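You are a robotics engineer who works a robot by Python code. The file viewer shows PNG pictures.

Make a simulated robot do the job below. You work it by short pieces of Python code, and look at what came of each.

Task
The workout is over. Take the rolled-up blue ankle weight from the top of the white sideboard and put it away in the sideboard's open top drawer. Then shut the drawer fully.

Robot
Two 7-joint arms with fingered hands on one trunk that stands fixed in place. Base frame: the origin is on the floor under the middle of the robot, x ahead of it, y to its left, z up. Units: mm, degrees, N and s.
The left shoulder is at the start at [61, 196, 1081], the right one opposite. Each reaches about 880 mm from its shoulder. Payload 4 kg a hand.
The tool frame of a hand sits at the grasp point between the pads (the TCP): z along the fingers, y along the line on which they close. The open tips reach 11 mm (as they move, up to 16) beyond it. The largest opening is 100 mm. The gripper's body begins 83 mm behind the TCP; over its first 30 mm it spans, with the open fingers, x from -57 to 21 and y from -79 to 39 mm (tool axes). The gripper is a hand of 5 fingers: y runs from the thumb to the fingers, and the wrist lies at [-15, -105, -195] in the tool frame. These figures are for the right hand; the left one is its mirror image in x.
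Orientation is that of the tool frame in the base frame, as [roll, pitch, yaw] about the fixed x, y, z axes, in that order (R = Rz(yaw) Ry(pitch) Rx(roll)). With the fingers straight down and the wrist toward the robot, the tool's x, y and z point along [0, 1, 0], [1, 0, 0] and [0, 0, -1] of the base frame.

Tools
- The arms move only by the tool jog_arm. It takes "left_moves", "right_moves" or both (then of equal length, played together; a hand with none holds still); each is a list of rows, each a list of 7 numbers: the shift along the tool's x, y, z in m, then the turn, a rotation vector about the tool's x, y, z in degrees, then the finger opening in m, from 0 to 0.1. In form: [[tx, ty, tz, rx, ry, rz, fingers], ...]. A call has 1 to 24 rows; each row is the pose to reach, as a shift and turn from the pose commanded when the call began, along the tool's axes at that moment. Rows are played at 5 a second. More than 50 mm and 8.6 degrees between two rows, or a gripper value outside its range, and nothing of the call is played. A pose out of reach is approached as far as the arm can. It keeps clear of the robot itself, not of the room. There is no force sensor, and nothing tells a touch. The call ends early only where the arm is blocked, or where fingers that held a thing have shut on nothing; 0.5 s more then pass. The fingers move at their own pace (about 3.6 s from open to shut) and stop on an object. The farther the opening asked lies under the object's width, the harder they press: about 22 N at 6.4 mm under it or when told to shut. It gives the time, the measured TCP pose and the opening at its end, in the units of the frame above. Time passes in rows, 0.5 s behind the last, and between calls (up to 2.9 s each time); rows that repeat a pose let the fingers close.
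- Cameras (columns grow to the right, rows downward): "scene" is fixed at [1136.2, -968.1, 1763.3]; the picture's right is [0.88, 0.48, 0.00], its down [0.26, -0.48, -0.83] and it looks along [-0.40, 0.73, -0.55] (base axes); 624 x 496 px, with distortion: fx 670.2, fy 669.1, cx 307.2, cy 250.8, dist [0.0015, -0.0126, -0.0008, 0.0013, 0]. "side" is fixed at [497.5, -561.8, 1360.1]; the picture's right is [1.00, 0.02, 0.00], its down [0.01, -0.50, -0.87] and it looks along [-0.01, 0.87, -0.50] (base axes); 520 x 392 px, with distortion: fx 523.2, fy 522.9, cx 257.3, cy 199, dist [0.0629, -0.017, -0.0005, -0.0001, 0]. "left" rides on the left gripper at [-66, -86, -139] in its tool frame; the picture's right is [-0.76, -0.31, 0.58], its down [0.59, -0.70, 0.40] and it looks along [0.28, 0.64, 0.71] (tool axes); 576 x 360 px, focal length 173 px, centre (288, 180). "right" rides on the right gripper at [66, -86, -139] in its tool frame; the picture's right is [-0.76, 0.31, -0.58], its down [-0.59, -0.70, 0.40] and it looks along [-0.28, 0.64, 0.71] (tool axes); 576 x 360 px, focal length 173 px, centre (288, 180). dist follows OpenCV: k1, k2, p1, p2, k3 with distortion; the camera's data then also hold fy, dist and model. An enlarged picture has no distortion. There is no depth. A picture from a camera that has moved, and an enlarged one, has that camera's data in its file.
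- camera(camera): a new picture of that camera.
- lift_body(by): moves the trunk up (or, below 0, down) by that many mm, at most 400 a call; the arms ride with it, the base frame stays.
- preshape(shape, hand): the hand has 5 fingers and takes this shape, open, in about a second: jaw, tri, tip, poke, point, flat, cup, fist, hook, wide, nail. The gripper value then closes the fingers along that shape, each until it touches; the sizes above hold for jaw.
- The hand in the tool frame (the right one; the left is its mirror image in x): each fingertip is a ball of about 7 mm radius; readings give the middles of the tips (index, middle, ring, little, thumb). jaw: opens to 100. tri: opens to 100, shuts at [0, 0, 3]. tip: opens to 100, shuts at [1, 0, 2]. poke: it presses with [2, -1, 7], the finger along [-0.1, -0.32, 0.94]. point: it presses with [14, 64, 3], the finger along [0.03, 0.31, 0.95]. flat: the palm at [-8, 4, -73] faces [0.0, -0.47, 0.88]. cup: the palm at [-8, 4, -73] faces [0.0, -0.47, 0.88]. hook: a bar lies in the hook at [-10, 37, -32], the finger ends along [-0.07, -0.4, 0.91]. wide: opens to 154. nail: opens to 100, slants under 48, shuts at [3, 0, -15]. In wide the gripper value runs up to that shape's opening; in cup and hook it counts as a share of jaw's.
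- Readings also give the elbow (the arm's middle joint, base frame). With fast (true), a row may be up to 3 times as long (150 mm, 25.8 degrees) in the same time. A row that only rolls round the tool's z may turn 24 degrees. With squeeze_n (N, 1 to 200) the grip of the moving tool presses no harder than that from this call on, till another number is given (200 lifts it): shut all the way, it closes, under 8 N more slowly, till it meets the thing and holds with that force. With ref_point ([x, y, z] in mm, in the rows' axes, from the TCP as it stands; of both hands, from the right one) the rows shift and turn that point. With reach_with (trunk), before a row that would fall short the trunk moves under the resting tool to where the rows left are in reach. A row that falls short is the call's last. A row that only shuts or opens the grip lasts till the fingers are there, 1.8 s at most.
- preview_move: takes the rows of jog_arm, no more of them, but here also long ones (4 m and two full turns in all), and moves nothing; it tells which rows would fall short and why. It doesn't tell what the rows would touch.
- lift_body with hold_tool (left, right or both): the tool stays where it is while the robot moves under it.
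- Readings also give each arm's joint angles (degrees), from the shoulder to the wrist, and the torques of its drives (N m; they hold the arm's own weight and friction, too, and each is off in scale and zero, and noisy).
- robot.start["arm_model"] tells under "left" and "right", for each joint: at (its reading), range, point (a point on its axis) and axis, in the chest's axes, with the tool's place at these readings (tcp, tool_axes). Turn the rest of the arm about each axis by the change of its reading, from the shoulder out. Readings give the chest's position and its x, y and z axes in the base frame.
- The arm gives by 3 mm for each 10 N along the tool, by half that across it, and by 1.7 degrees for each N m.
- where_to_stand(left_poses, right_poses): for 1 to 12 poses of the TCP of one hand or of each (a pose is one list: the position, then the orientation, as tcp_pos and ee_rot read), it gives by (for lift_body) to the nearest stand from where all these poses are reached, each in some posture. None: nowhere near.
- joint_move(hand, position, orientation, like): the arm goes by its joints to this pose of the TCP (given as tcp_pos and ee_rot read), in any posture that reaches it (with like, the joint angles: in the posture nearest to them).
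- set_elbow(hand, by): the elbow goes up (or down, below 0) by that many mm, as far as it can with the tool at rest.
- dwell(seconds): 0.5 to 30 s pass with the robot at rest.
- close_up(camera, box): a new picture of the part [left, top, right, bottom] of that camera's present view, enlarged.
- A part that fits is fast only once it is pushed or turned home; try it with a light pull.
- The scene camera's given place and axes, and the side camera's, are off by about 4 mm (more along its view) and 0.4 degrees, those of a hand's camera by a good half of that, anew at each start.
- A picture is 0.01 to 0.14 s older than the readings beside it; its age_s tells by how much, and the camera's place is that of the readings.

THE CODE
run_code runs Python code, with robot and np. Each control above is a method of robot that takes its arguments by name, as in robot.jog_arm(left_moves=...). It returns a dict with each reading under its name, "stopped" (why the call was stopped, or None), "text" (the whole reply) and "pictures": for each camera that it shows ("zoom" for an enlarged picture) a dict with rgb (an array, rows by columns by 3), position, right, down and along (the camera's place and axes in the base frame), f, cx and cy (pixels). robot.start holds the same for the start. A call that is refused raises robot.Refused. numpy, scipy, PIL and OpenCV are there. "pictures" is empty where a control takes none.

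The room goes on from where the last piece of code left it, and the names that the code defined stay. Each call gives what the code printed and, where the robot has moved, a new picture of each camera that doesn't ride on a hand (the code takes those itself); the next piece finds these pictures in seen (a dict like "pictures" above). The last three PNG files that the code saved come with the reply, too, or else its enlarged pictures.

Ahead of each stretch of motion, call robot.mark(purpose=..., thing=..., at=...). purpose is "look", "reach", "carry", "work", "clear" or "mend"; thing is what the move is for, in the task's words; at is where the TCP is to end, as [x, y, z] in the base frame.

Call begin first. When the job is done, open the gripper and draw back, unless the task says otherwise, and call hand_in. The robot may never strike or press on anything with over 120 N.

Request:
begin()

```text
The code runs in /workdir/runs/start0.
t: 0.0
left_tcp_pos: [354.2, 500.2, 1040.0]
left_ee_rot: [-180.0, 0.0, 90.0]
left_gripper_width: 99.8
left_shape: jaw
left_fingertips: [[-5.9, 55.0, -0.2], [10.8, 57.2, 4.2], [28.0, 58.0, 0.1], [43.0, 53.3, -20.6], [0.4, -57.5, 2.8]]
left_joint angles: [-0.9, 68.6, 60.4, 116.5, 81.9, -107.5, 7.8]
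left_joint torques: [6.97, 9.88, 4.37, -0.16, -0.14, 0.66, -0.05]
left_elbow: [61.1, 524.1, 977.1]
right_tcp_pos: [508.5, 41.3, 1092.8]
right_ee_rot: [-179.9, 0.0, 90.0]
right_gripper_width: 99.9
right_shape: jaw
right_fingertips: [[5.8, 55.3, 0.0], [-11.3, 56.9, 4.2], [-28.4, 56.5, 0.2], [-42.9, 53.2, -21.4], [-0.5, -58.1, 3.1]]
right_joint angles: [120.2, 19.2, -79.7, 103.4, -102.3, 98.3, -98.0]
right_joint torques: [15.64, 1.32, 9.02, -3.81, -0.78, -0.1, 0.3]
right_elbow: [364.5, -281.7, 1212.2]
trunk travel left (down, up): [-281.0, 466.0]
chest position: [41.3, 0.1, 1083.8]
chest axes: [[0.9905, -0.0001, -0.1379], [0.0001, 1.0, -0.0002], [0.1379, 0.0001, 0.9905]]
at 0 s; pictures: scene, side
```

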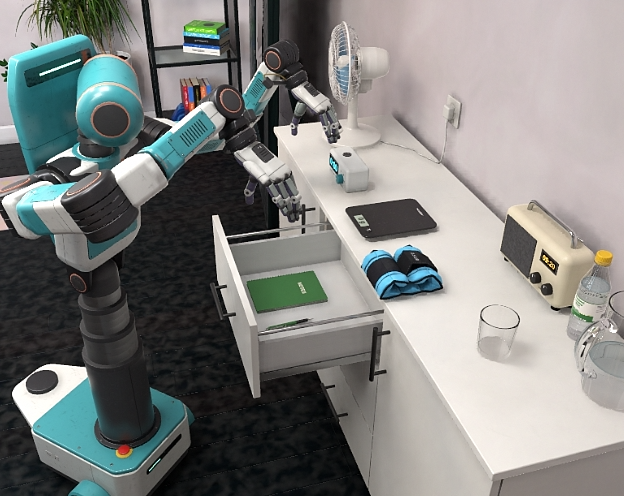

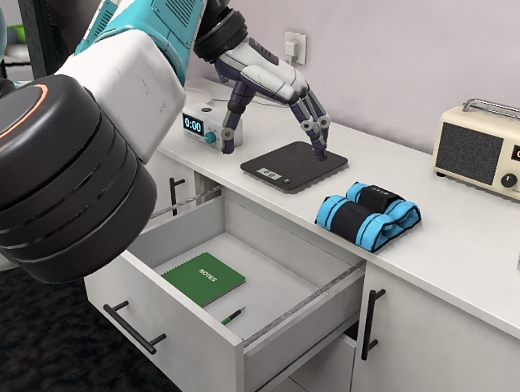

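```python
from PIL import Image
import json
print({k:(v if k not in('pictures','text') else '...') for k,v in robot.start.items()})
P=robot.start['pictures']
for k,v in P.items():
    print(k,{a:(b if a!='rgb' else b.shape) for a,b in v.items()})
def sv(p,n,s=1):
    im=Image.fromarray(p['rgb'].astype(np.uint8))
    if s!=1: im=im.resize((int(im.width*s),int(im.height*s)),Image.LANCZOS)
    im.save(n)
z1=robot.close_up(camera='scene',box=[190,170,470,410])['pictures']['zoom']
z2=robot.close_up(camera='side',box=[70,130,440,392])['pictures']['zoom']
print({a:(b if a!='rgb' else b.shape) for a,b in z1.items()})
r=robot.camera(camera='right')['pictures']['right']
sv(z1,'a.png');sv(z2,'b.png');sv(r,'c.png',2)
```

```text
{'stopped': None, 'text': '...', 't': 0.0, 'left_tcp_pos': [354.2, 500.2, 1040.0], 'left_ee_rot': [-180.0, 0.0, 90.0], 'left_gripper_width': 99.8, 'left_shape': 'jaw', 'left_fingertips': [[-5.9, 55.0, -0.2], [10.8, 57.2, 4.2], [28.0, 58.0, 0.1], [43.0, 53.3, -20.6], [0.4, -57.5, 2.8]], 'left_joint angles': [-0.9, 68.6, 60.4, 116.5, 81.9, -107.5, 7.8], 'left_joint torques': [6.97, 9.88, 4.37, -0.16, -0.14, 0.66, -0.05], 'left_elbow': [61.1, 524.1, 977.1], 'right_tcp_pos': [508.5, 41.3, 1092.8], 'right_ee_rot': [-179.9, 0.0, 90.0], 'right_gripper_width': 99.9, 'right_shape': 'jaw', 'right_fingertips': [[5.8, 55.3, 0.0], [-11.3, 56.9, 4.2], [-28.4, 56.5, 0.2], [-42.9, 53.2, -21.4], [-0.5, -58.1, 3.1]], 'right_joint angles': [120.2, 19.2, -79.7, 103.4, -102.3, 98.3, -98.0], 'right_joint torques': [15.64, 1.32, 9.02, -3.81, -0.78, -0.1, 0.3], 'right_elbow': [364.5, -281.7, 1212.2], 'trunk travel left (down, up)': [-281.0, 466.0], 'chest position': [41.3, 0.1, 1083.8], 'chest axes': [[0.9905, -0.0001, -0.1379], [0.0001, 1.0, -0.0002], [0.1379, 0.0001, 0.9905]], 'pictures':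 '...', 'arm_model': {'left': {'at': [-0.93, 68.56, 60.43, 116.46, 81.93, -107.54, 7.84], 'range': [[-66.0, 170.0], [-23.0, 147.0], [-147.0, 147.0], [2.0, 144.0], [-164.0, 164.0], [-115.0, 115.0], [-172.0, 172.0]], 'point': [[19.5, 125.0, 0.3], [19.5, 196.0, 0.3], [18.9, 291.8, -37.3], [32.9, 525.1, -100.7], [85.9, 541.6, -10.5], [184.1, 513.6, 179.1], [222.9, 513.5, 140.2]], 'axis': [[0.0, -1.0, -0.0002], [0.9999, 0.0, -0.0158], [0.0058, -0.9308, 0.3654], [0.8624, -0.1803, -0.4731], [-0.4558, 0.1302, -0.8805], [-0.0971, -0.9906, -0.0962], [-0.7062, 0.0005, 0.708]], 'slides': [False, False, False, False, False, False, False], 'tcp': [315.1, 498.5, 0.6], 'tool_axes': [[0.0006, 1.0, -0.0001], [0.9904, -0.0006, 0.138], [0.138, -0.0002, -0.9904]]}, 'right': {'at': [120.24, 19.19, -79.69, 103.37, -102.34, 98.29, -97.95], 'range': [[-66.0, 170.0], [-23.0, 147.0], [-147.0, 147.0], [2.0, 144.0], [-164.0, 164.0], [-115.0, 115.0], [-172.0, 172.0]], 'point': [[19.5, -125.4, 0.2], [19.6, -196.4, 0.2], [103.5, -230.2, 49.2], [305.3, -280.9, 173.2], [330.3, -184.8, 209.7], [329.3, 26.4, 252.5], [368.1, 26.4, 213.6]], 'axis': [[0.0, -1.0, -0.0002], [0.5039, 0.0002, -0.8638], [0.8158, -0.3287, 0.4759], [-0.5466, -0.1691, 0.8201], [-0.0047, 0.98, 0.199], [-0.7013, 0.1386, -0.6993], [0.7061, 0.0, -0.7081]], 'slides': [False, False, False, False, False, False, False], 'tcp': [460.3, 41.4, 73.9], 'tool_axes': [[0.0002, 1.0, 0.0002], [0.9905, -0.0002, 0.1378], [0.1378, 0.0002, -0.9905]]}}}
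scene {'position': array([1136.2, -968.1, 1763.3]), 'right': array([0.8787, 0.4773, 0.    ]), 'down': array([ 0.2627, -0.4837, -0.8349]), 'along': array([-0.3985,  0.7336, -0.5505]), 'f': 670.2, 'cx': 307.2, 'cy': 250.8, 'fy': 669.1, 'dist': array([ 0.0015, -0.0126, -0.0008,  0.0013,  0.    ]), 'model': 'radial', 'age_s': 0.042, 'rgb': (496, 624, 3)}
right {'position': array([ 422.4,  107.3, 1231.8]), 'right': array([ 0.3084, -0.7573,  0.5758]), 'down': array([-0.7029, -0.5893, -0.3984]), 'along': array([ 0.6409, -0.2818, -0.714 ]), 'f': 173.2, 'cx': 288.0, 'cy': 180.0, 'age_s': 0.033, 'rgb': (360, 576, 3)}
left {'position': array([ 268.2,  433.4, 1177.8]), 'right': array([-0.3072, -0.7575, -0.576 ]), 'down': array([-0.704 ,  0.5881, -0.398 ]), 'along': array([ 0.6403,  0.2833, -0.714 ]), 'f': 173.2, 'cx': 288.0, 'cy': 180.0, 'age_s': 0.022, 'rgb': (360, 576, 3)}
side {'position': array([ 497.5, -561.8, 1360.1]), 'right': array([0.9999, 0.0163, 0.    ]), 'down': array([ 0.0081, -0.4974, -0.8675]), 'along': array([-0.0142,  0.8674, -0.4975]), 'f': 523.2, 'cx': 257.3, 'cy': 199.0, 'fy': 522.9, 'dist': array([ 0.0629, -0.017 , -0.0005, -0.0001,  0.    ]), 'model': 'radial', 'age_s': 0.024, 'rgb': (392, 520, 3)}
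{'position': array([1136.2, -968.1, 1763.3]), 'right': array([0.8787, 0.4773, 0.    ]), 'down': array([ 0.2627, -0.4837, -0.8349]), 'along': array([-0.3985,  0.7336, -0.5505]), 'f': 1383.9, 'cx': 265.1, 'cy': 167.0, 'age_s': 0.042, 'rgb': (497, 624, 3)}
at 0 s; pictures: a.png, b.png, c.png
```

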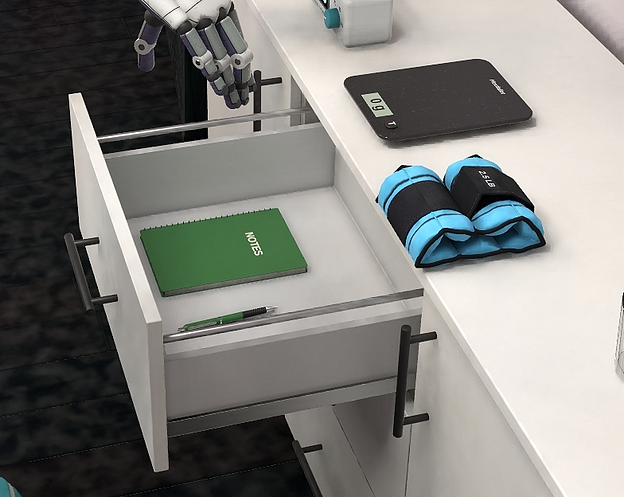

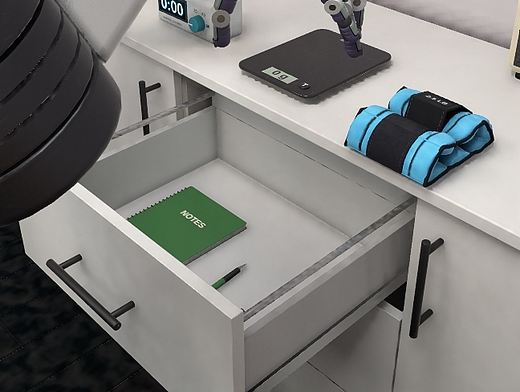

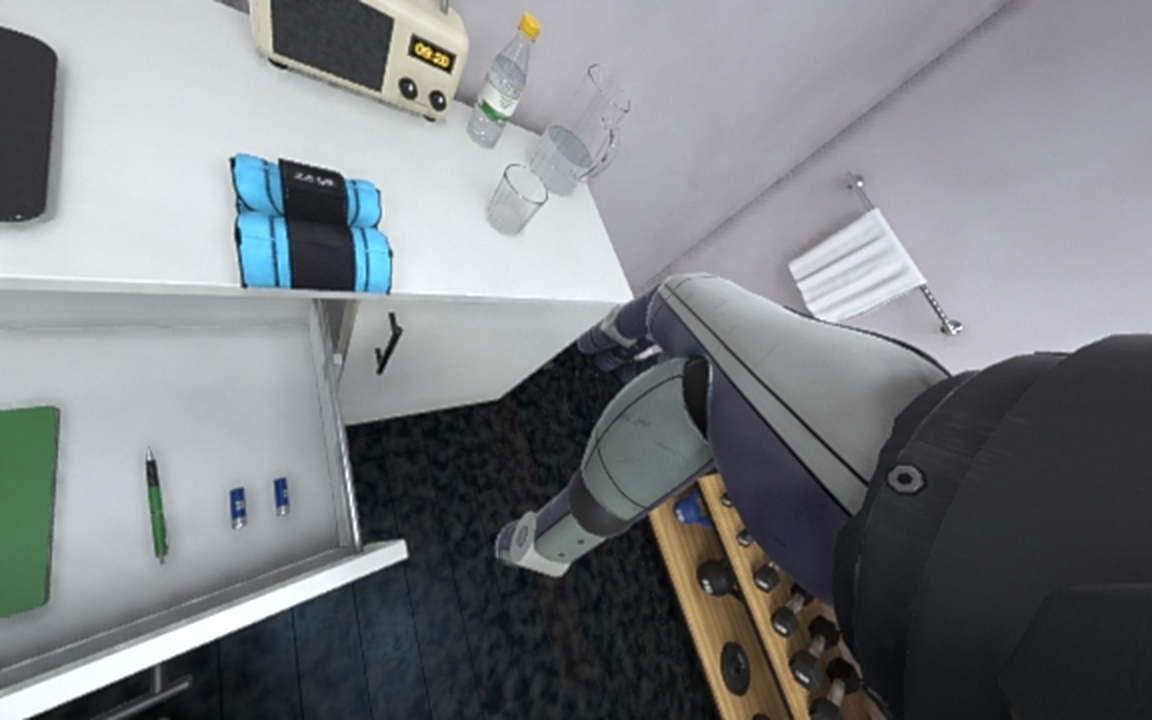

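```python
def cu(cam,box):
    return robot.close_up(camera=cam,box=box)['pictures']['zoom']
w1=cu('scene',[345,225,465,320])
w2=cu('side',[300,165,440,270])
w3=cu('right',[90,55,230,165])
sv(w1,'a.png',1.6);sv(w2,'b.png',2);sv(w3,'c.png',2)
for w in (w1,w2,w3): print({a:(b if a!='rgb' else b.shape) for a,b in w.items()})
```

```text
{'position': array([1136.2, -968.1, 1763.3]), 'right': array([0.8787, 0.4773, 0.    ]), 'down': array([ 0.2627, -0.4837, -0.8349]), 'along': array([-0.3985,  0.7336, -0.5505]), 'f': 3489.3, 'cx': -196.9, 'cy': 135.0, 'age_s': 0.042, 'rgb': (497, 624, 3)}
{'position': array([ 497.5, -561.8, 1360.1]), 'right': array([0.9999, 0.0163, 0.    ]), 'down': array([ 0.0081, -0.4974, -0.8675]), 'along': array([-0.0142,  0.8674, -0.4975]), 'f': 1952.2, 'cx': -158.0, 'cy': 126.8, 'age_s': 0.024, 'rgb': (392, 520, 3)}
{'position': array([ 422.4,  107.3, 1231.8]), 'right': array([ 0.3084, -0.7573,  0.5758]), 'down': array([-0.7029, -0.5893, -0.3984]), 'along': array([ 0.6409, -0.2818, -0.714 ]), 'f': 566.8, 'cx': 706.9, 'cy': 409.1, 'age_s': 0.033, 'rgb': (360, 576, 3)}
at 0 s; pictures: a.png, b.png, c.png
```

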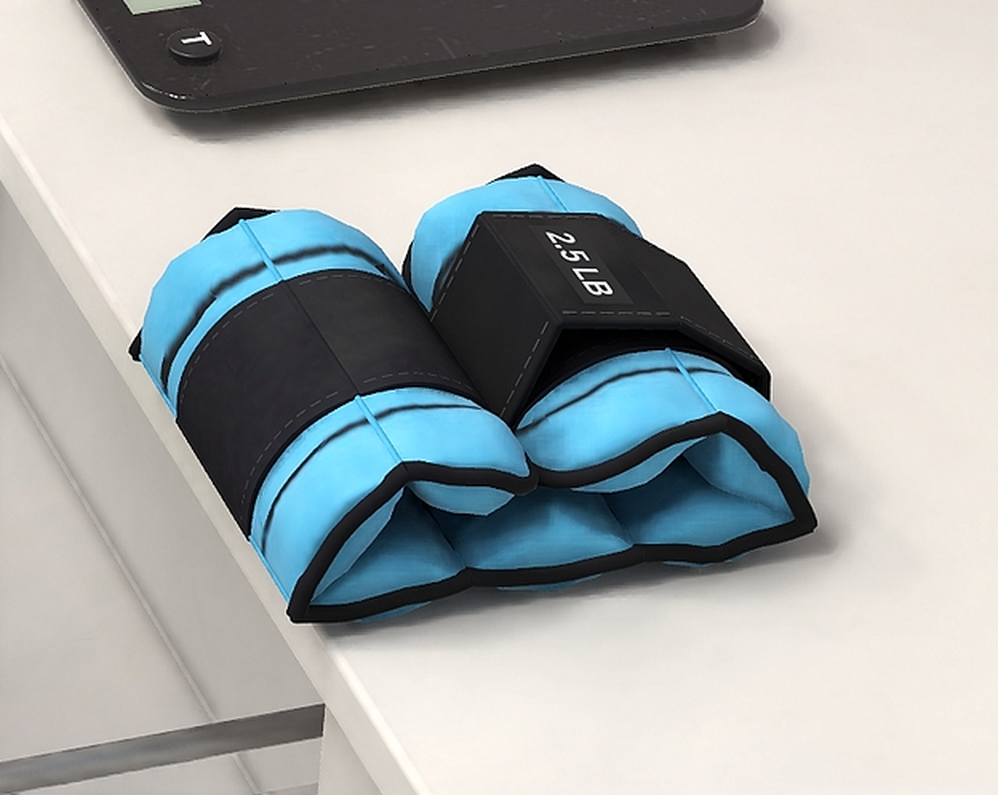

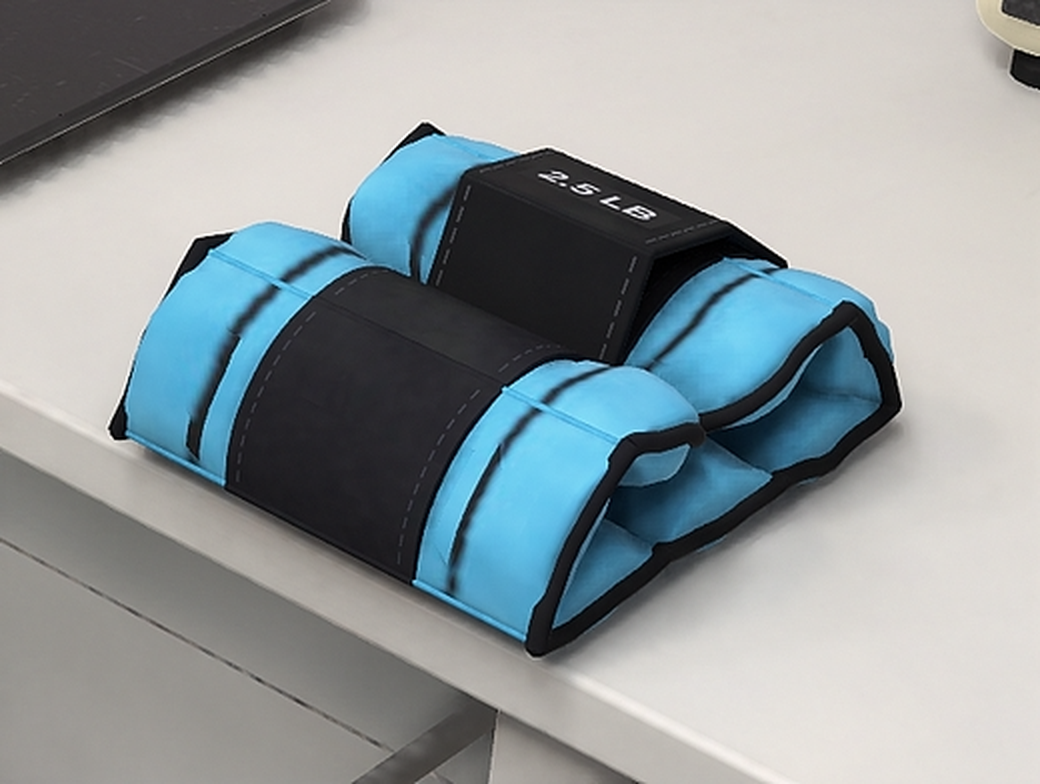

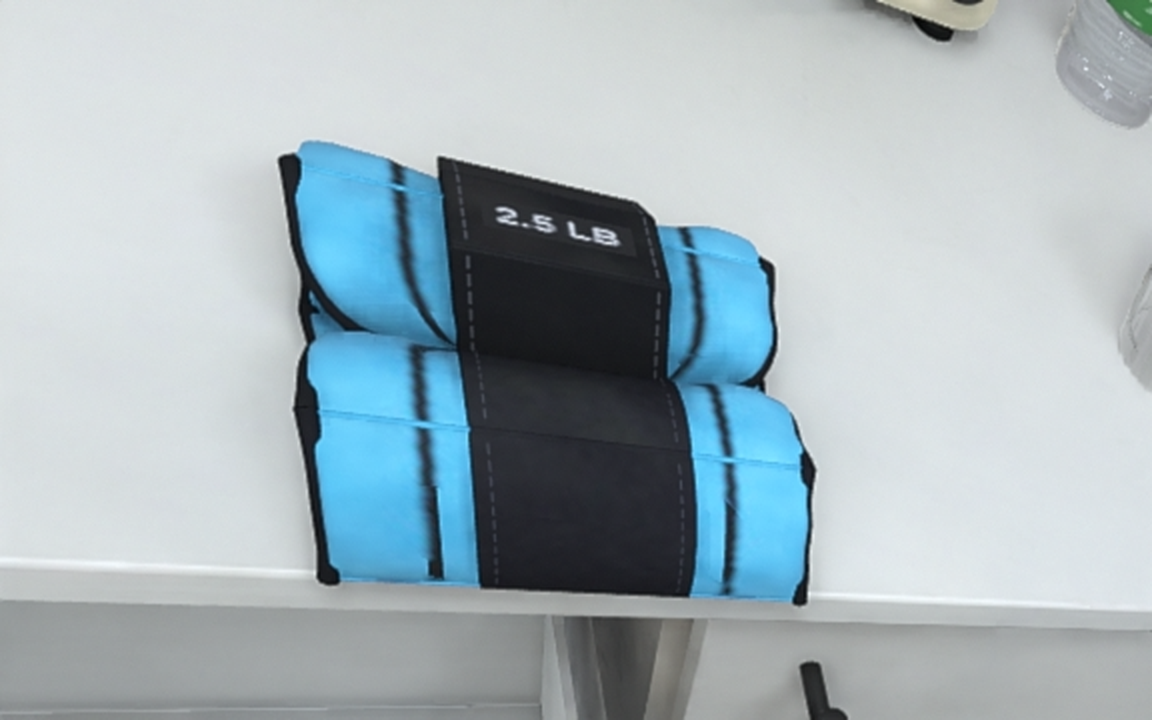

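```python
import cv2
def ray(p,u,v,s=1):
    u=(u+0.5)/s-0.5; v=(v+0.5)/s-0.5
    if 'dist' in p and p.get('dist') is not None:
        K=np.array([[p['f'],0,p['cx']],[0,p.get('fy',p['f']),p['cy']],[0,0,1]])
        x,y=cv2.undistortPoints(np.array([[[u,v]]],float),K,np.array(p['dist']))[0,0]
    else: x=(u-p['cx'])/p['f']; y=(v-p['cy'])/p['f']
    d=np.array(p['right'])*x+np.array(p['down'])*y+np.array(p['along'])
    return np.array(p['position'],float),d/np.linalg.norm(d)
def tri(*rs):
    A=np.zeros((3,3));b=np.zeros(3)
    for o,d in rs:
        M=np.eye(3)-np.outer(d,d);A+=M;b+=M@o
    X=np.linalg.solve(A,b)
    return X,[round(float(np.linalg.norm(np.cross(X-o,d))),1) for o,d in rs]
def onz(r,z):
    o,d=r;return o+d*(z-o[2])/d[2]
def proj(p,X,s=1):
    X=np.atleast_2d(X)-np.array(p['position'])
    x=X@p['right']/(X@p['along']);y=X@p['down']/(X@p['along'])
    if p.get('dist') is not None:
        k1,k2,p1,p2,k3=p['dist'];r2=x*x+y*y;k=1+k1*r2+k2*r2*r2
        x,y=x*k+2*p1*x*y+p2*(r2+2*x*x),y*k+p1*(r2+2*y*y)+2*p2*x*y
    return (np.c_[p['cx']+p['f']*x,p['cy']+p.get('fy',p['f'])*y]+0.5)*s-0.5
np.set_printoptions(precision=1,suppress=True)
W={}
for n,a,b,c in [('front-right low',(297,617),(538,650),(801,599)),('front-left low',(134,355),(117,434),(325,579)),
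 ('front-right top',(405,467),(632,438),(812,466)),('front-left top',(238,211),(197,240),(297,407)),
 ('back-right top',(721,417),(846,305),(771,262)),('back-left top',(535,167),(425,126),(283,158)),
 ('back-right low',(812,528),(897,408),None),('strap fr',(558,323),(648,256),(668,290)),('strap fl',(481,213),(464,171),(452,248)),('strap br',(681,323),(730,227),(640,204)),('strap bl',(601,214),(549,149),(440,157)),('mid right',(533,480),(702,430),None)]:
    rs=[ray(w1,*a,1.6),ray(w2,*b,2)]
    X2=tri(*rs)
    if c: rs.append(ray(w3,*c,2))
    W[n]=tri(*rs)[0];print(n,tri(*rs),X2)
d1=cu('scene',[200,200,400,410]); d2=cu('side',[75,165,395,392]); d3=cu('right',[0,130,230,360]);l0=robot.camera(camera='left')['pictures']['left']
sv(d1,'a.png',2);sv(d2,'b.png',2.4);sv(d3,'c.png',2)
```

```text
front-right low (array([692.5, 213.6, 806.7]), [3.1, 1.0, 3.5]) (array([691.3, 211.6, 806.5]), [1.4, 1.4])
front-left low (array([597.8, 310.4, 805.7]), [3.0, 0.6, 2.8]) (array([597.3, 306.5, 807. ]), [1.4, 1.4])
front-right top (array([713. , 233.4, 853.9]), [3.4, 1.3, 2.7]) (array([712.2, 231.4, 854. ]), [2.1, 2.1])
front-left top (array([618.5, 332.3, 851.7]), [2.8, 1.3, 2.1]) (array([617.9, 330.8, 851.6]), [1.8, 1.8])
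back-right top (array([781.2, 300.1, 853.1]), [3.8, 1.5, 3.8]) (array([780.1, 299.4, 851.6]), [2.1, 2.1])
back-left top (array([687.4, 398.4, 851.5]), [3.3, 0.7, 2.8]) (array([687. , 394.7, 852.2]), [1.8, 1.8])
back-right low (array([804.9, 319.9, 808. ]), [2.1, 2.1]) (array([804.9, 319.9, 808. ]), [2.1, 2.1])
strap fr (array([729.5, 304. , 864.7]), [2.7, 0.9, 2.5]) (array([728.8, 302.7, 864.2]), [1.6, 1.6])
strap fl (array([688.9, 346.2, 865.2]), [2.7, 1.3, 1.7]) (array([688.6, 344.4, 865.4]), [1.9, 1.9])
strap br (array([757.7, 335.1, 857. ]), [5.0, 0.7, 5.6]) (array([756.5, 330. , 857.2]), [1.9, 1.9])
strap bl (array([717.6, 374.5, 858.7]), [4.3, 1.1, 5.1]) (array([716.4, 371.2, 858. ]), [1.7, 1.7])
mid right (array([738.3, 265.5, 835.8]), [1.3, 1.3]) (array([738.3, 265.5, 835.8]), [1.3, 1.3])
at 0 s; pictures: a.png, b.png, c.png
```

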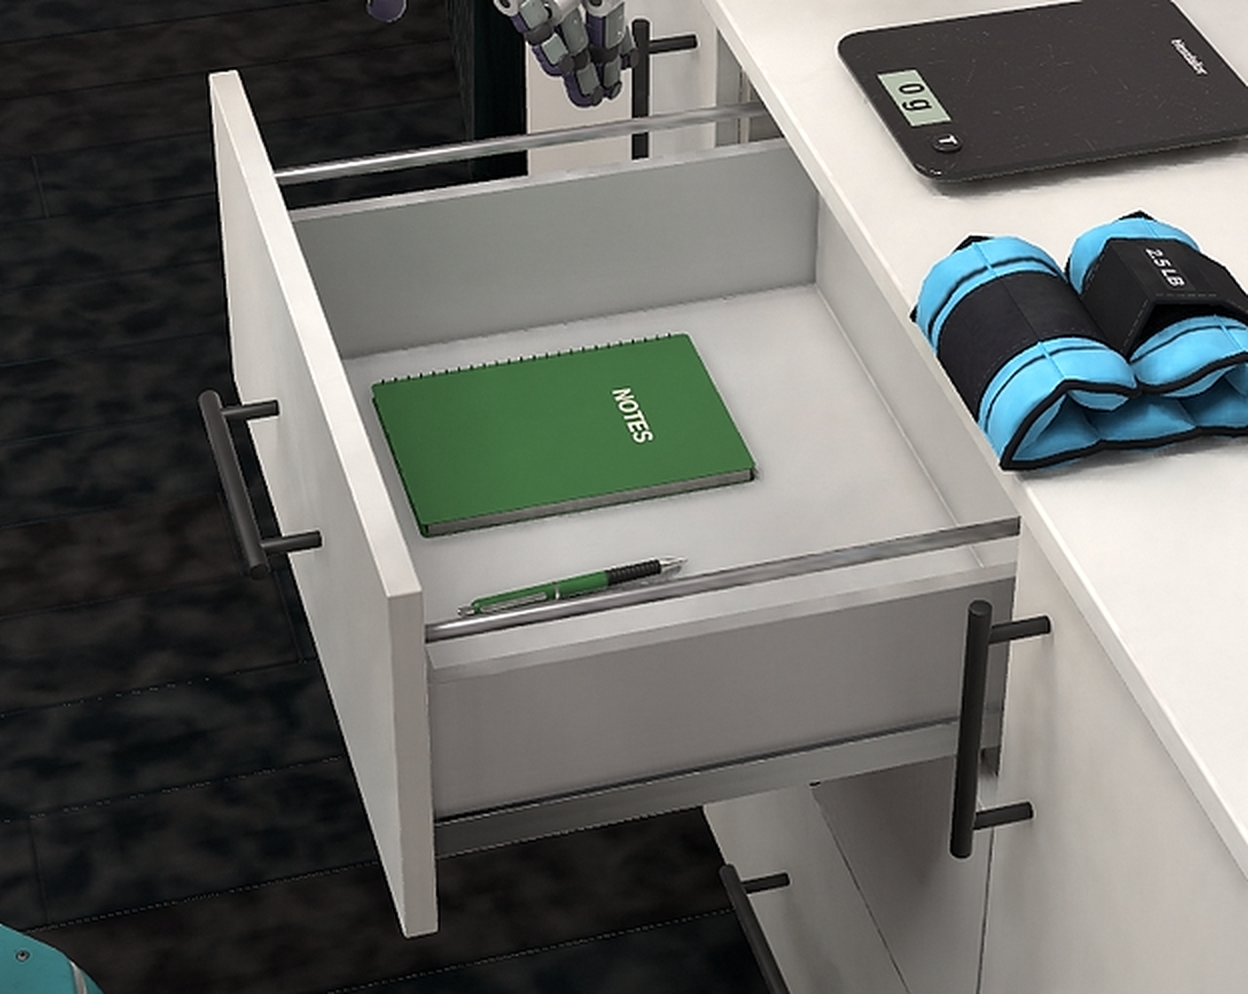

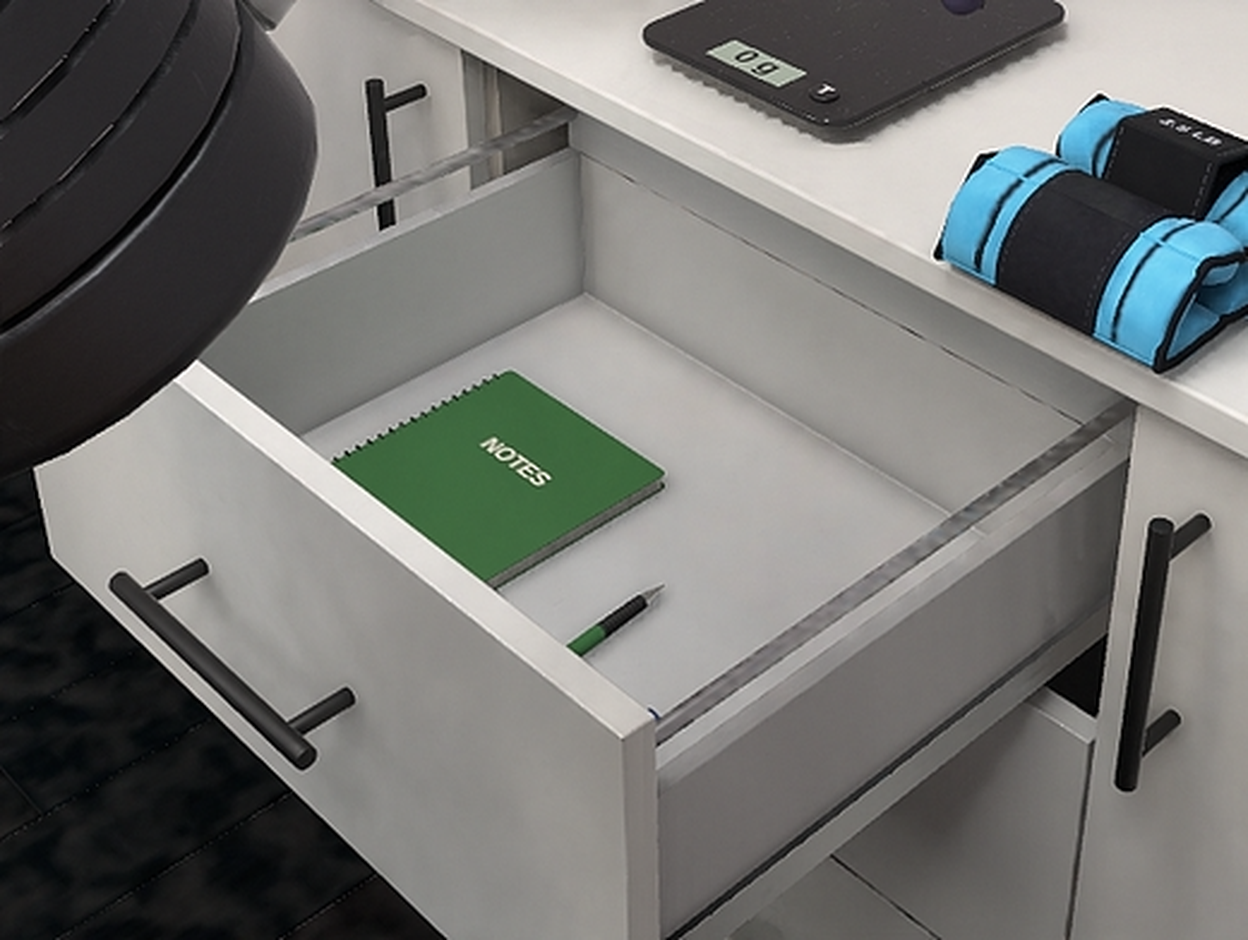

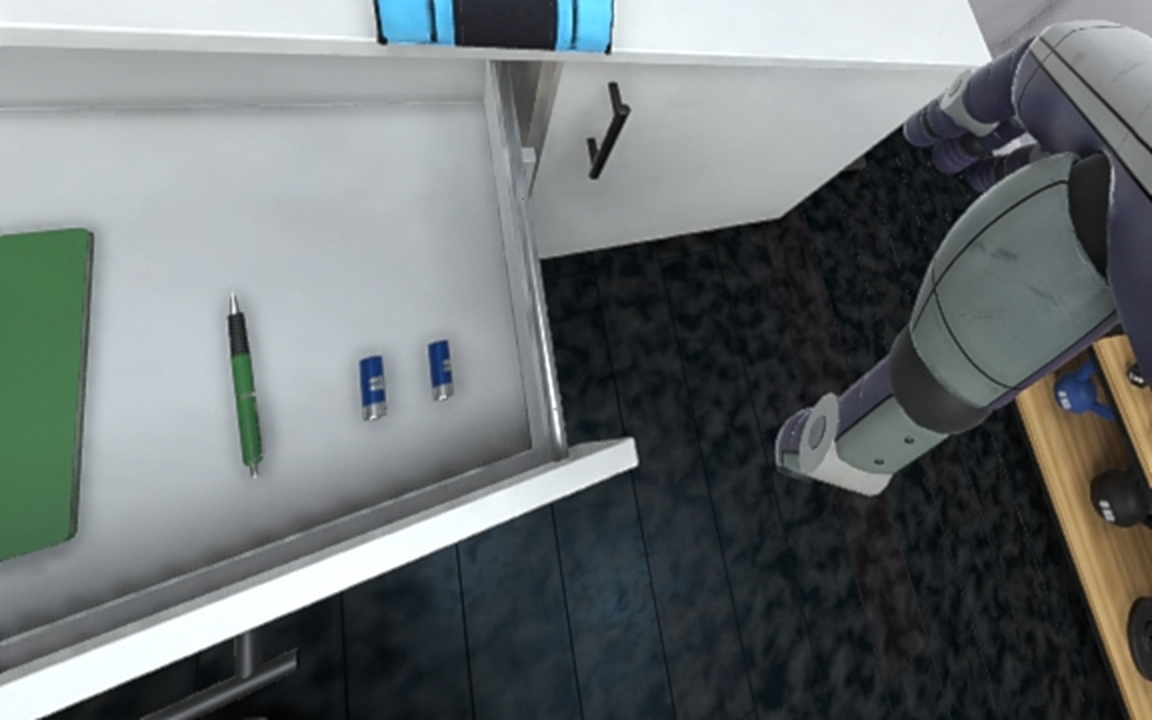

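```python
D={}
for n,a,b,c in [('front R top outer',(388,596),(623,738),(638,464)),('front R top inner',(421,592),(654,718),(634,438)),
 ('floor back-left',(815,283),(584,292),None),('nb back-left',(687,333),(511,370),None),('nb back-right',(754,467),(665,474),(90,229)),
 ('pen tip',(687,560),(665,585),(233,292)),('pen end',(459,611),None,(254,477)),('nb front-right',(423,525),None,(72,540)),
 ('handle L',(209,398),(118,580),None),('handle R',(259,569),(304,760),(297,659)),('postR',(318,539),(352,696),None),('postL',(276,408),(204,566),None),
 ('door handle top',(980,607),(1161,524),(624,108)),('door handle bottom',(961,853),(1125,786),(594,176)),('left door handle top',(641,22),(374,82),None)]:
    rs=[ray(d1,*a,2)]
    if b: rs.append(ray(d2,*b,2.4))
    if c: rs.append(ray(d3,*c,2))
    D[n]=tri(*rs)[0];print(n,tri(*rs))
sv(l0,'a.png',2)
sc=robot.camera(camera='scene')['pictures']['scene'];sd=robot.camera(camera='side')['pictures']['side']
sv(sc,'b.png',2);sv(sd,'c.png',2)
```

```text
front R top outer (array([455.1,  13.8, 773.6]), [1.8, 0.9, 2.3])
front R top inner (array([467. ,  25.2, 772.8]), [2.0, 1.3, 2.9])
floor back-left (array([390.8, 623.9, 574.2]), [1.8, 1.8])
nb back-left (array([351.6, 515. , 586.5]), [1.1, 1.1])
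nb back-right (array([454.6, 413.2, 584.6]), [2.7, 0.9, 2.4])
pen tip (array([457.2, 322.8, 577.2]), [3.3, 0.9, 2.6])
pen end (array([363.7, 216.3, 577.3]), [2.1, 2.1])
nb front-right (array([308.2, 265.4, 585. ]), [1.6, 1.6])
handle L (array([185.1, 228.1, 660.5]), [0.7, 0.7])
handle R (array([302. , 112.2, 658.3]), [1.8, 1.1, 2.9])
postR (array([318. , 144.5, 664.6]), [1.0, 1.0])
postL (array([227. , 236.7, 662.6]), [0.9, 0.9])
door handle top (array([695.7, 186.1, 738.8]), [3.7, 1.1, 3.7])
door handle bottom (array([695.8, 185.3, 569.5]), [3.8, 1.0, 3.9])
left door handle top (array([258.6, 622.9, 738.5]), [0.9, 0.9])
at 0 s; pictures: a.png, b.png, c.png
```

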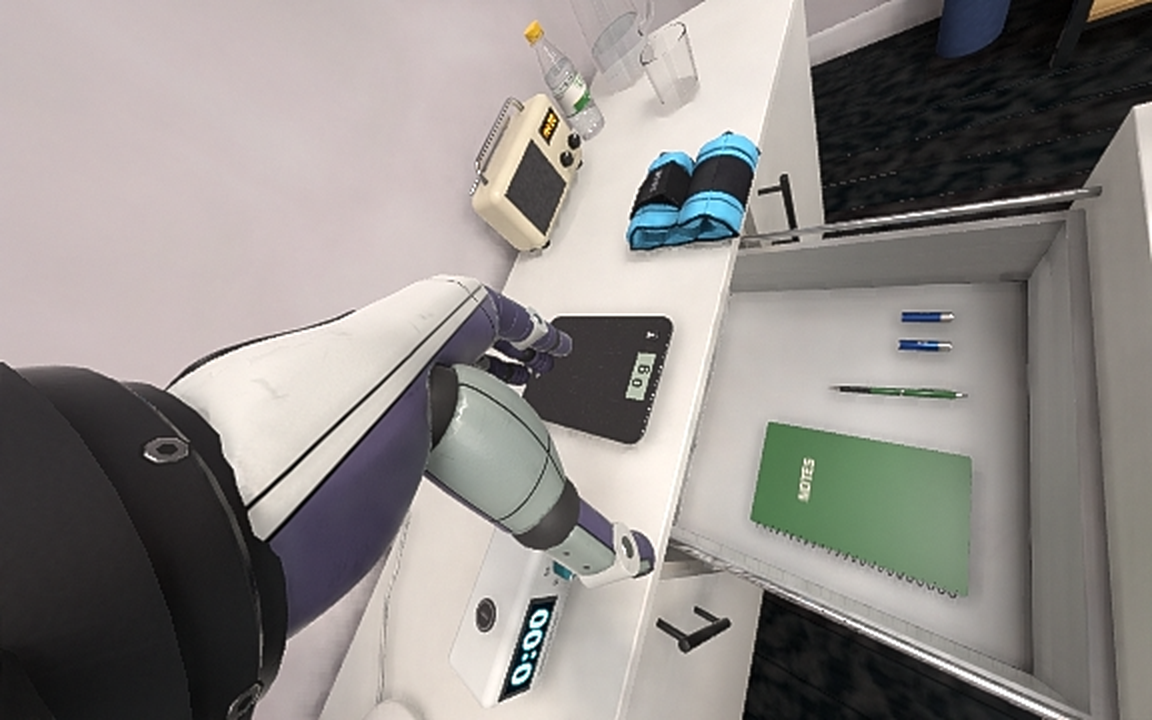

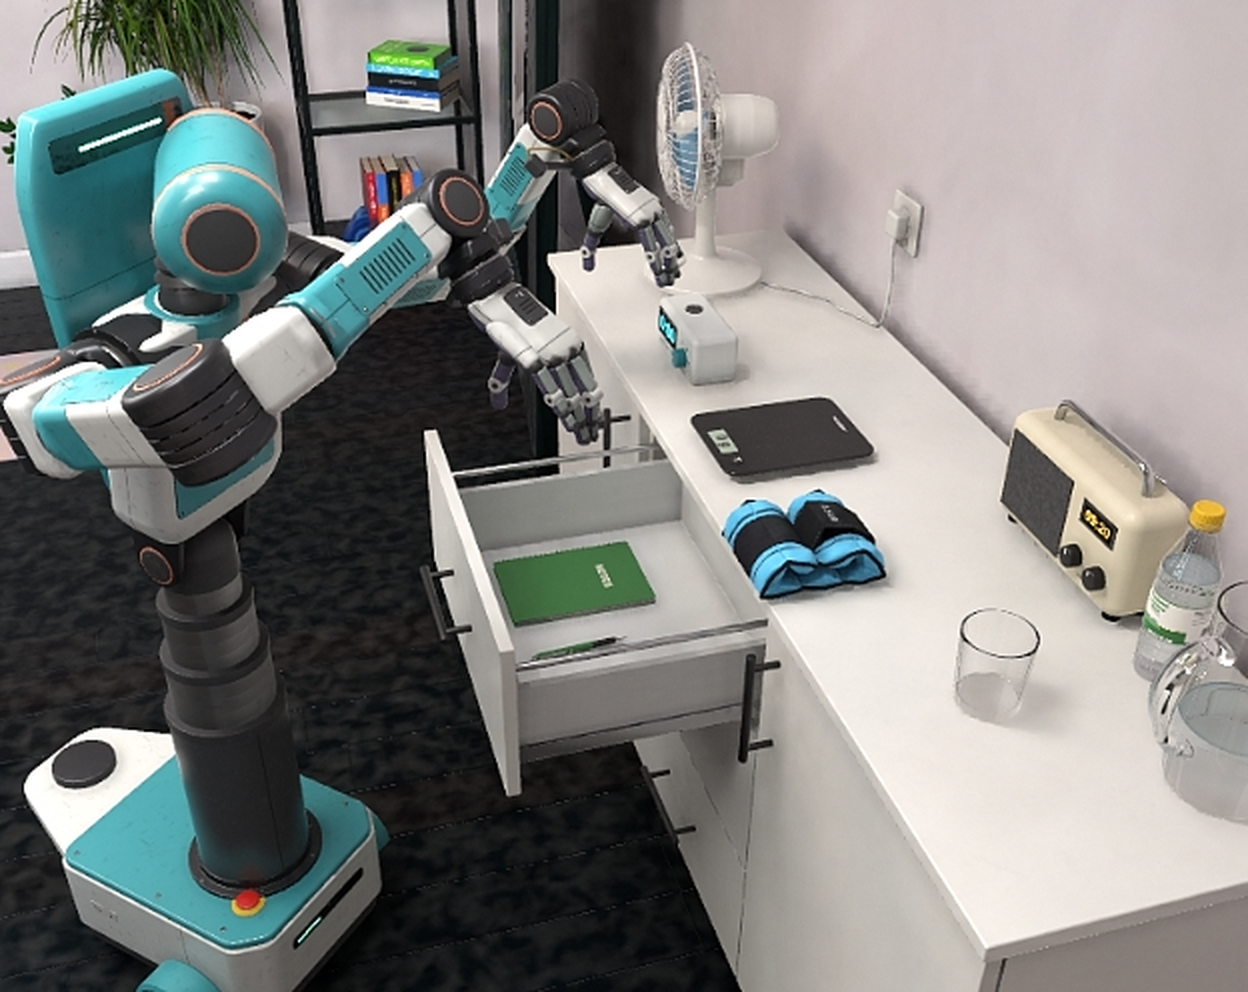

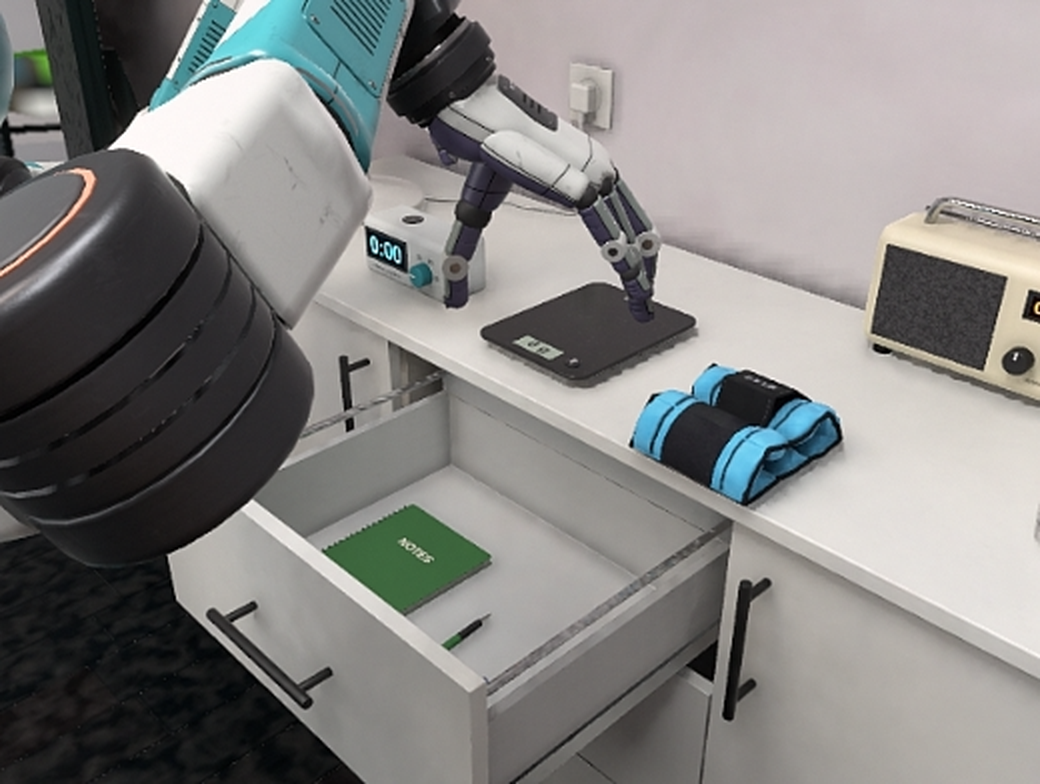

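```python
U=np.array([1,1,0])/2**.5;V=np.array([-1,1,0])/2**.5;Z=np.array([0,0,1.])
S=np.c_[U,V,Z]
uv=lambda X:np.array(X)@S
xy=lambda q:S@np.array(q,float)
for k,v in {**W,**D}.items(): print(k,uv(v))
l1=cu('left',[290,50,410,140]); l2=cu('left',[350,70,576,230])
sv(l1,'a.png',2);sv(l2,'b.png',2)
h=cu('side',[185,10,355,175]);sv(h,'c.png',2)
```

```text
front-right low [ 640.7 -338.6  806.7]
front-left low [ 642.1 -203.2  805.7]
front-right top [ 669.2 -339.1  853.9]
front-left top [ 672.3 -202.3  851.7]
back-right top [ 764.6 -340.2  853.1]
back-left top [ 767.8 -204.4  851.5]
back-right low [ 795.4 -342.9  808. ]
strap fr [ 730.8 -300.8  864.7]
strap fl [ 732.  -242.4  865.2]
strap br [ 772.7 -298.8  857. ]
strap bl [ 772.2 -242.6  858.7]
mid right [ 709.8 -334.3  835.8]
front R top outer [ 331.6 -312.1  773.6]
front R top inner [ 348.1 -312.4  772.8]
floor back-left [717.5 164.9 574.2]
nb back-left [612.8 115.5 586.5]
nb back-right [613.6 -29.3 584.6]
pen tip [551.6 -95.  577.2]
pen end [ 410.2 -104.2  577.3]
nb front-right [405.6 -30.2 585. ]
handle L [292.1  30.4 660.5]
handle R [ 292.9 -134.2  658.3]
postR [ 327.  -122.7  664.6]
postL [327.8   6.8 662.6]
door handle top [ 623.5 -360.3  738.8]
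door handle bottom [ 623.  -360.9  569.5]
left door handle top [623.3 257.6 738.5]
at 0 s; pictures: a.png, b.png, c.png
```

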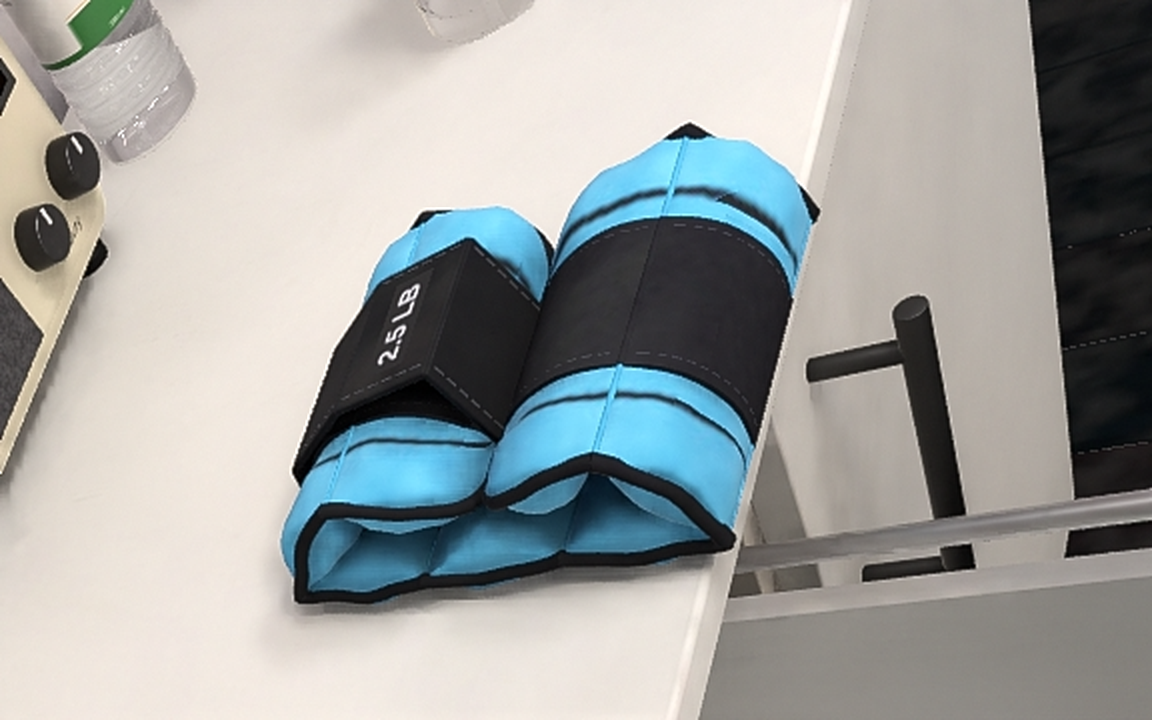

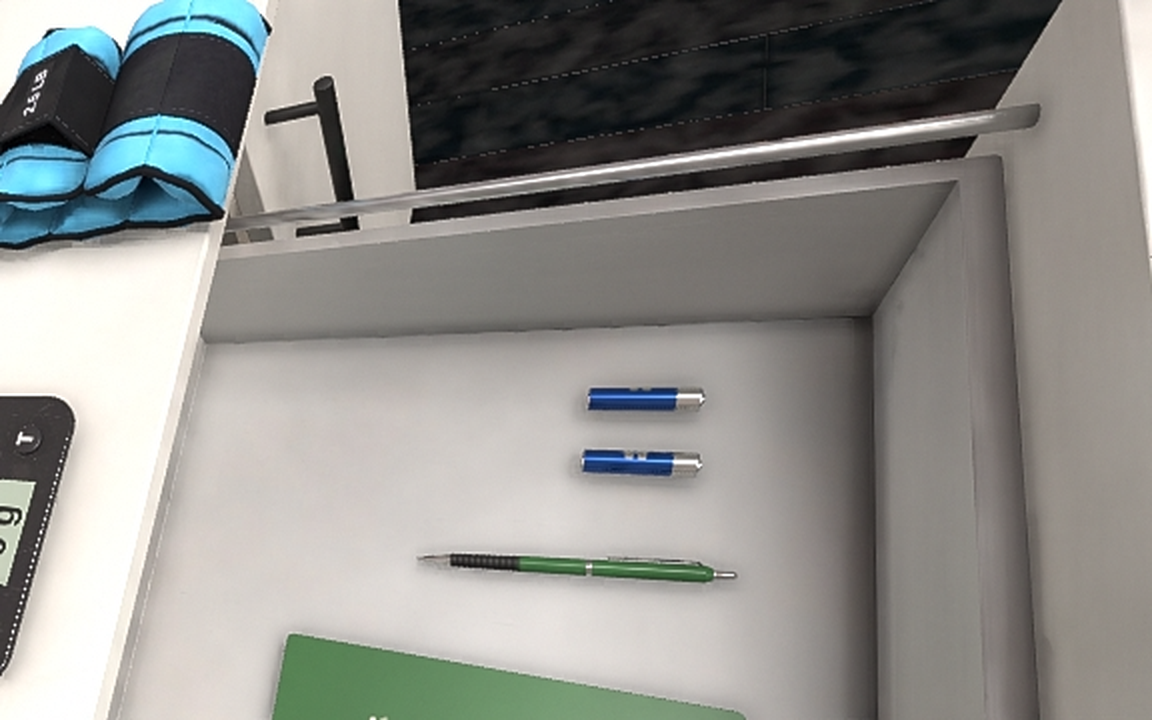

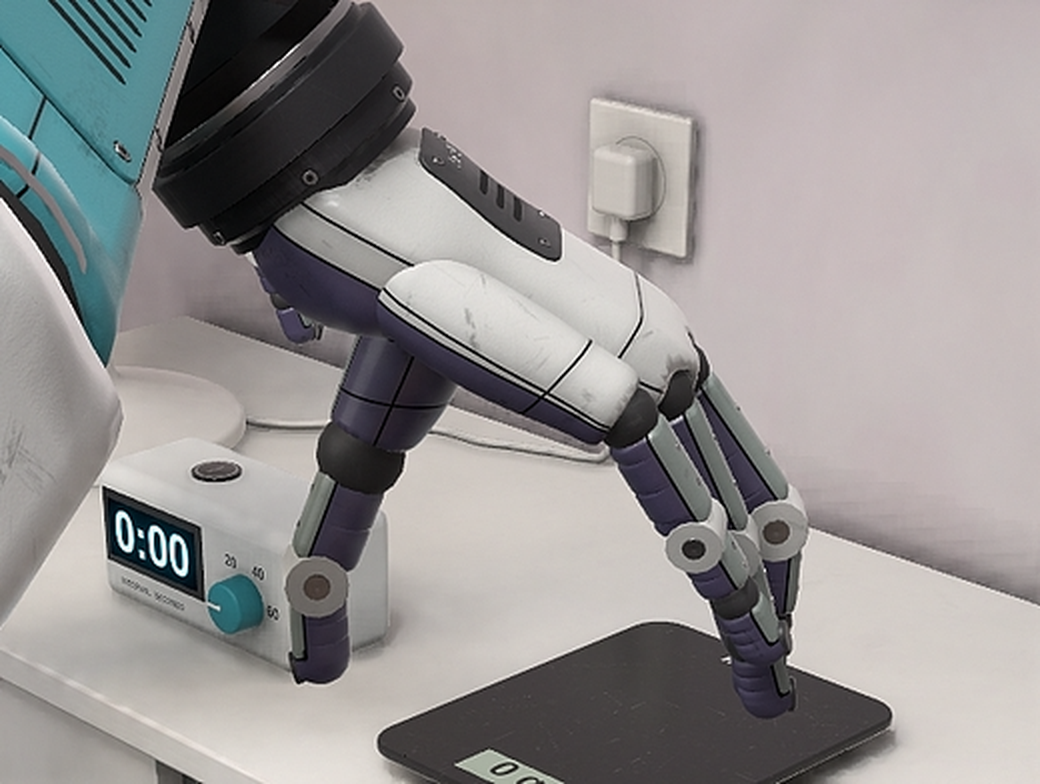

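```python
def T(n,*rs):
    X,e=tri(*rs);print(n,uv(X),e);return uv(X)
T('bat1 back',ray(l2,587,398,2),ray(d3,439,341,2));T('bat2 back',ray(l2,581,461,2),ray(d3,371,357,2))
T('bat1 front',ray(l2,705,398,2),ray(d3,443,401,2));
T('pen tip',ray(l2,417,558,2),ray(d3,233,292,2),ray(d2,665,585,2.4))
T('nb br',ray(l2,288,633,2),ray(d3,90,229,2),ray(d2,665,474,2.4))
for p in [(873,316),(205,342),(877,700)]: print('floor',uv(onz(ray(l2,*p,2),574)))
print('floor br',uv(onz(ray(d3,485,102,2),574)))
T('wall top inner front',ray(l2,958,181,2),ray(d3,531,449,2))
T('rail front',ray(l2,1036,115,2),ray(d3,561,458,2))
T('w fl low',ray(l1,733,543,2),ray(w3,325,579,2),ray(w2,117,434,2))
T('w fl top',ray(l1,594,460,2),ray(w3,297,407,2),ray(w2,197,240,2))
T('w bl top',ray(l1,322,511,2),ray(w3,283,158,2),ray(w2,425,126,2))
T('w fr top',ray(l1,690,126,2),ray(w3,812,466,2),ray(w2,632,438,2))
T('strap fl',ray(l1,422,376,2),ray(w3,452,248,2),ray(w2,464,171,2))
T('strap fr',ray(l1,471,238,2),ray(w3,668,290,2),ray(w2,648,256,2))
# top edge: intersect planes
for z in (793,796,799):
    print(z,[uv(onz(r,z))[:2] for r in (ray(l1,669,716,2),ray(l1,855,5,2),ray(w2,5,381,2),ray(w2,770,775,2),ray(w1,420,780,1.6),ray(w3,5,562,2),ray(w3,1140,608,2))])
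def onv(r,v,ax=1):
    o,d=uv(r[0]),uv(r[1]);return o+d*(v-o[ax])/d[ax]
print('left end profile',[onv(ray(l1,*p,2),-203) for p in [(733,543),(594,462),(487,500),(322,511),(300,598),(428,583),(560,559)]])
print('right end profile',[onv(ray(w2,*p,2),-340) for p in [(538,650),(632,438),(702,430),(846,305),(897,408),(775,478),(660,550)]])
for q in [(712,-271,815),(712,-271,900),(560,-190,900),(560,-190,592)]:
    print(q,xy(q),robot.where_to_stand(left_poses=[list(xy(q))+[180,0,45]])['text'])
```

```text
bat1 back [ 477.  -213.3  581.7] [1.9, 1.9]
bat2 back [ 477.  -169.5  580.4] [1.9, 1.9]
bat1 front [ 425.6 -212.1  583.4] [1.5, 1.5]
pen tip [552.1 -94.8 578. ] [1.7, 1.9, 0.2]
nb br [615.8 -27.8 583.2] [0.4, 1.5, 1.1]
floor [ 359.9 -269.2  574. ]
floor [ 720.9 -271.7  574. ]
floor [360.1 -48.1 574. ]
floor br [ 722.7 -270.5  574. ]
wall top inner front [ 364.8 -260.   697.3] [1.5, 1.5]
rail front [ 350.8 -275.   717.1] [2.7, 2.7]
w fl low [ 641.4 -203.7  808.1] [1.3, 2.2, 1.2]
w fl top [ 670.4 -202.9  854.9] [0.9, 1.7, 1.0]
w bl top [ 767.4 -204.5  853.7] [0.6, 1.5, 1.1]
w fr top [ 669.  -338.6  855.9] [1.0, 1.7, 0.8]
strap fl [ 732.3 -242.   866.9] [0.6, 0.2, 0.8]
strap fr [ 730.3 -300.9  867.2] [0.8, 1.1, 1.7]
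793 [array([ 652.8, -150.7]), array([ 649. , -463.2]), array([ 656.9, -150.7]), array([ 654.5, -395.5]), array([ 649.8, -402.9]), array([ 654.8, -135.6]), array([ 656.4, -495.9])]
796 [array([ 651.6, -148.6]), array([ 647.8, -458.7]), array([ 653.1, -153.8]), array([ 650.8, -397.3]), array([ 648.2, -406.3]), array([ 652.8, -136.2]), array([ 654.5, -494.1])]
799 [array([ 650.4, -146.5]), array([ 646.7, -454.2]), array([ 649.4, -157. ]), array([ 647.1, -399.2]), array([ 646.5, -409.6]), array([ 650.9, -136.8]), array([ 652.6, -492.2])]
left end profile [array([ 639.7, -203. ,  809. ]), array([ 669.8, -203. ,  854. ]), array([ 707.5, -203. ,  846.4]), array([ 765.4, -203. ,  855.4]), array([ 797.3, -203. ,  813.1]), array([ 744., -203.,  811.]), array([ 694.1, -203. ,  813.4])]
right end profile [array([ 636.4, -340. ,  809.7]), array([ 666. , -340. ,  857.1]), array([ 698.6, -340. ,  844.9]), array([ 761.6, -340. ,  854.7]), array([ 799.9, -340. ,  807.1]), array([ 739.5, -340. ,  812.3]), array([ 687. , -340. ,  814.8])]
(712, -271, 815) [695.1 311.8 815. ] by: -200.0
(712, -271, 900) [695.1 311.8 900. ] by: -100.0
(560, -190, 900) [530.3 261.6 900. ] by: 0.0
(560, -190, 592) [530.3 261.6 592. ] by: 0.0
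at 0 s; pictures: scene, side
```

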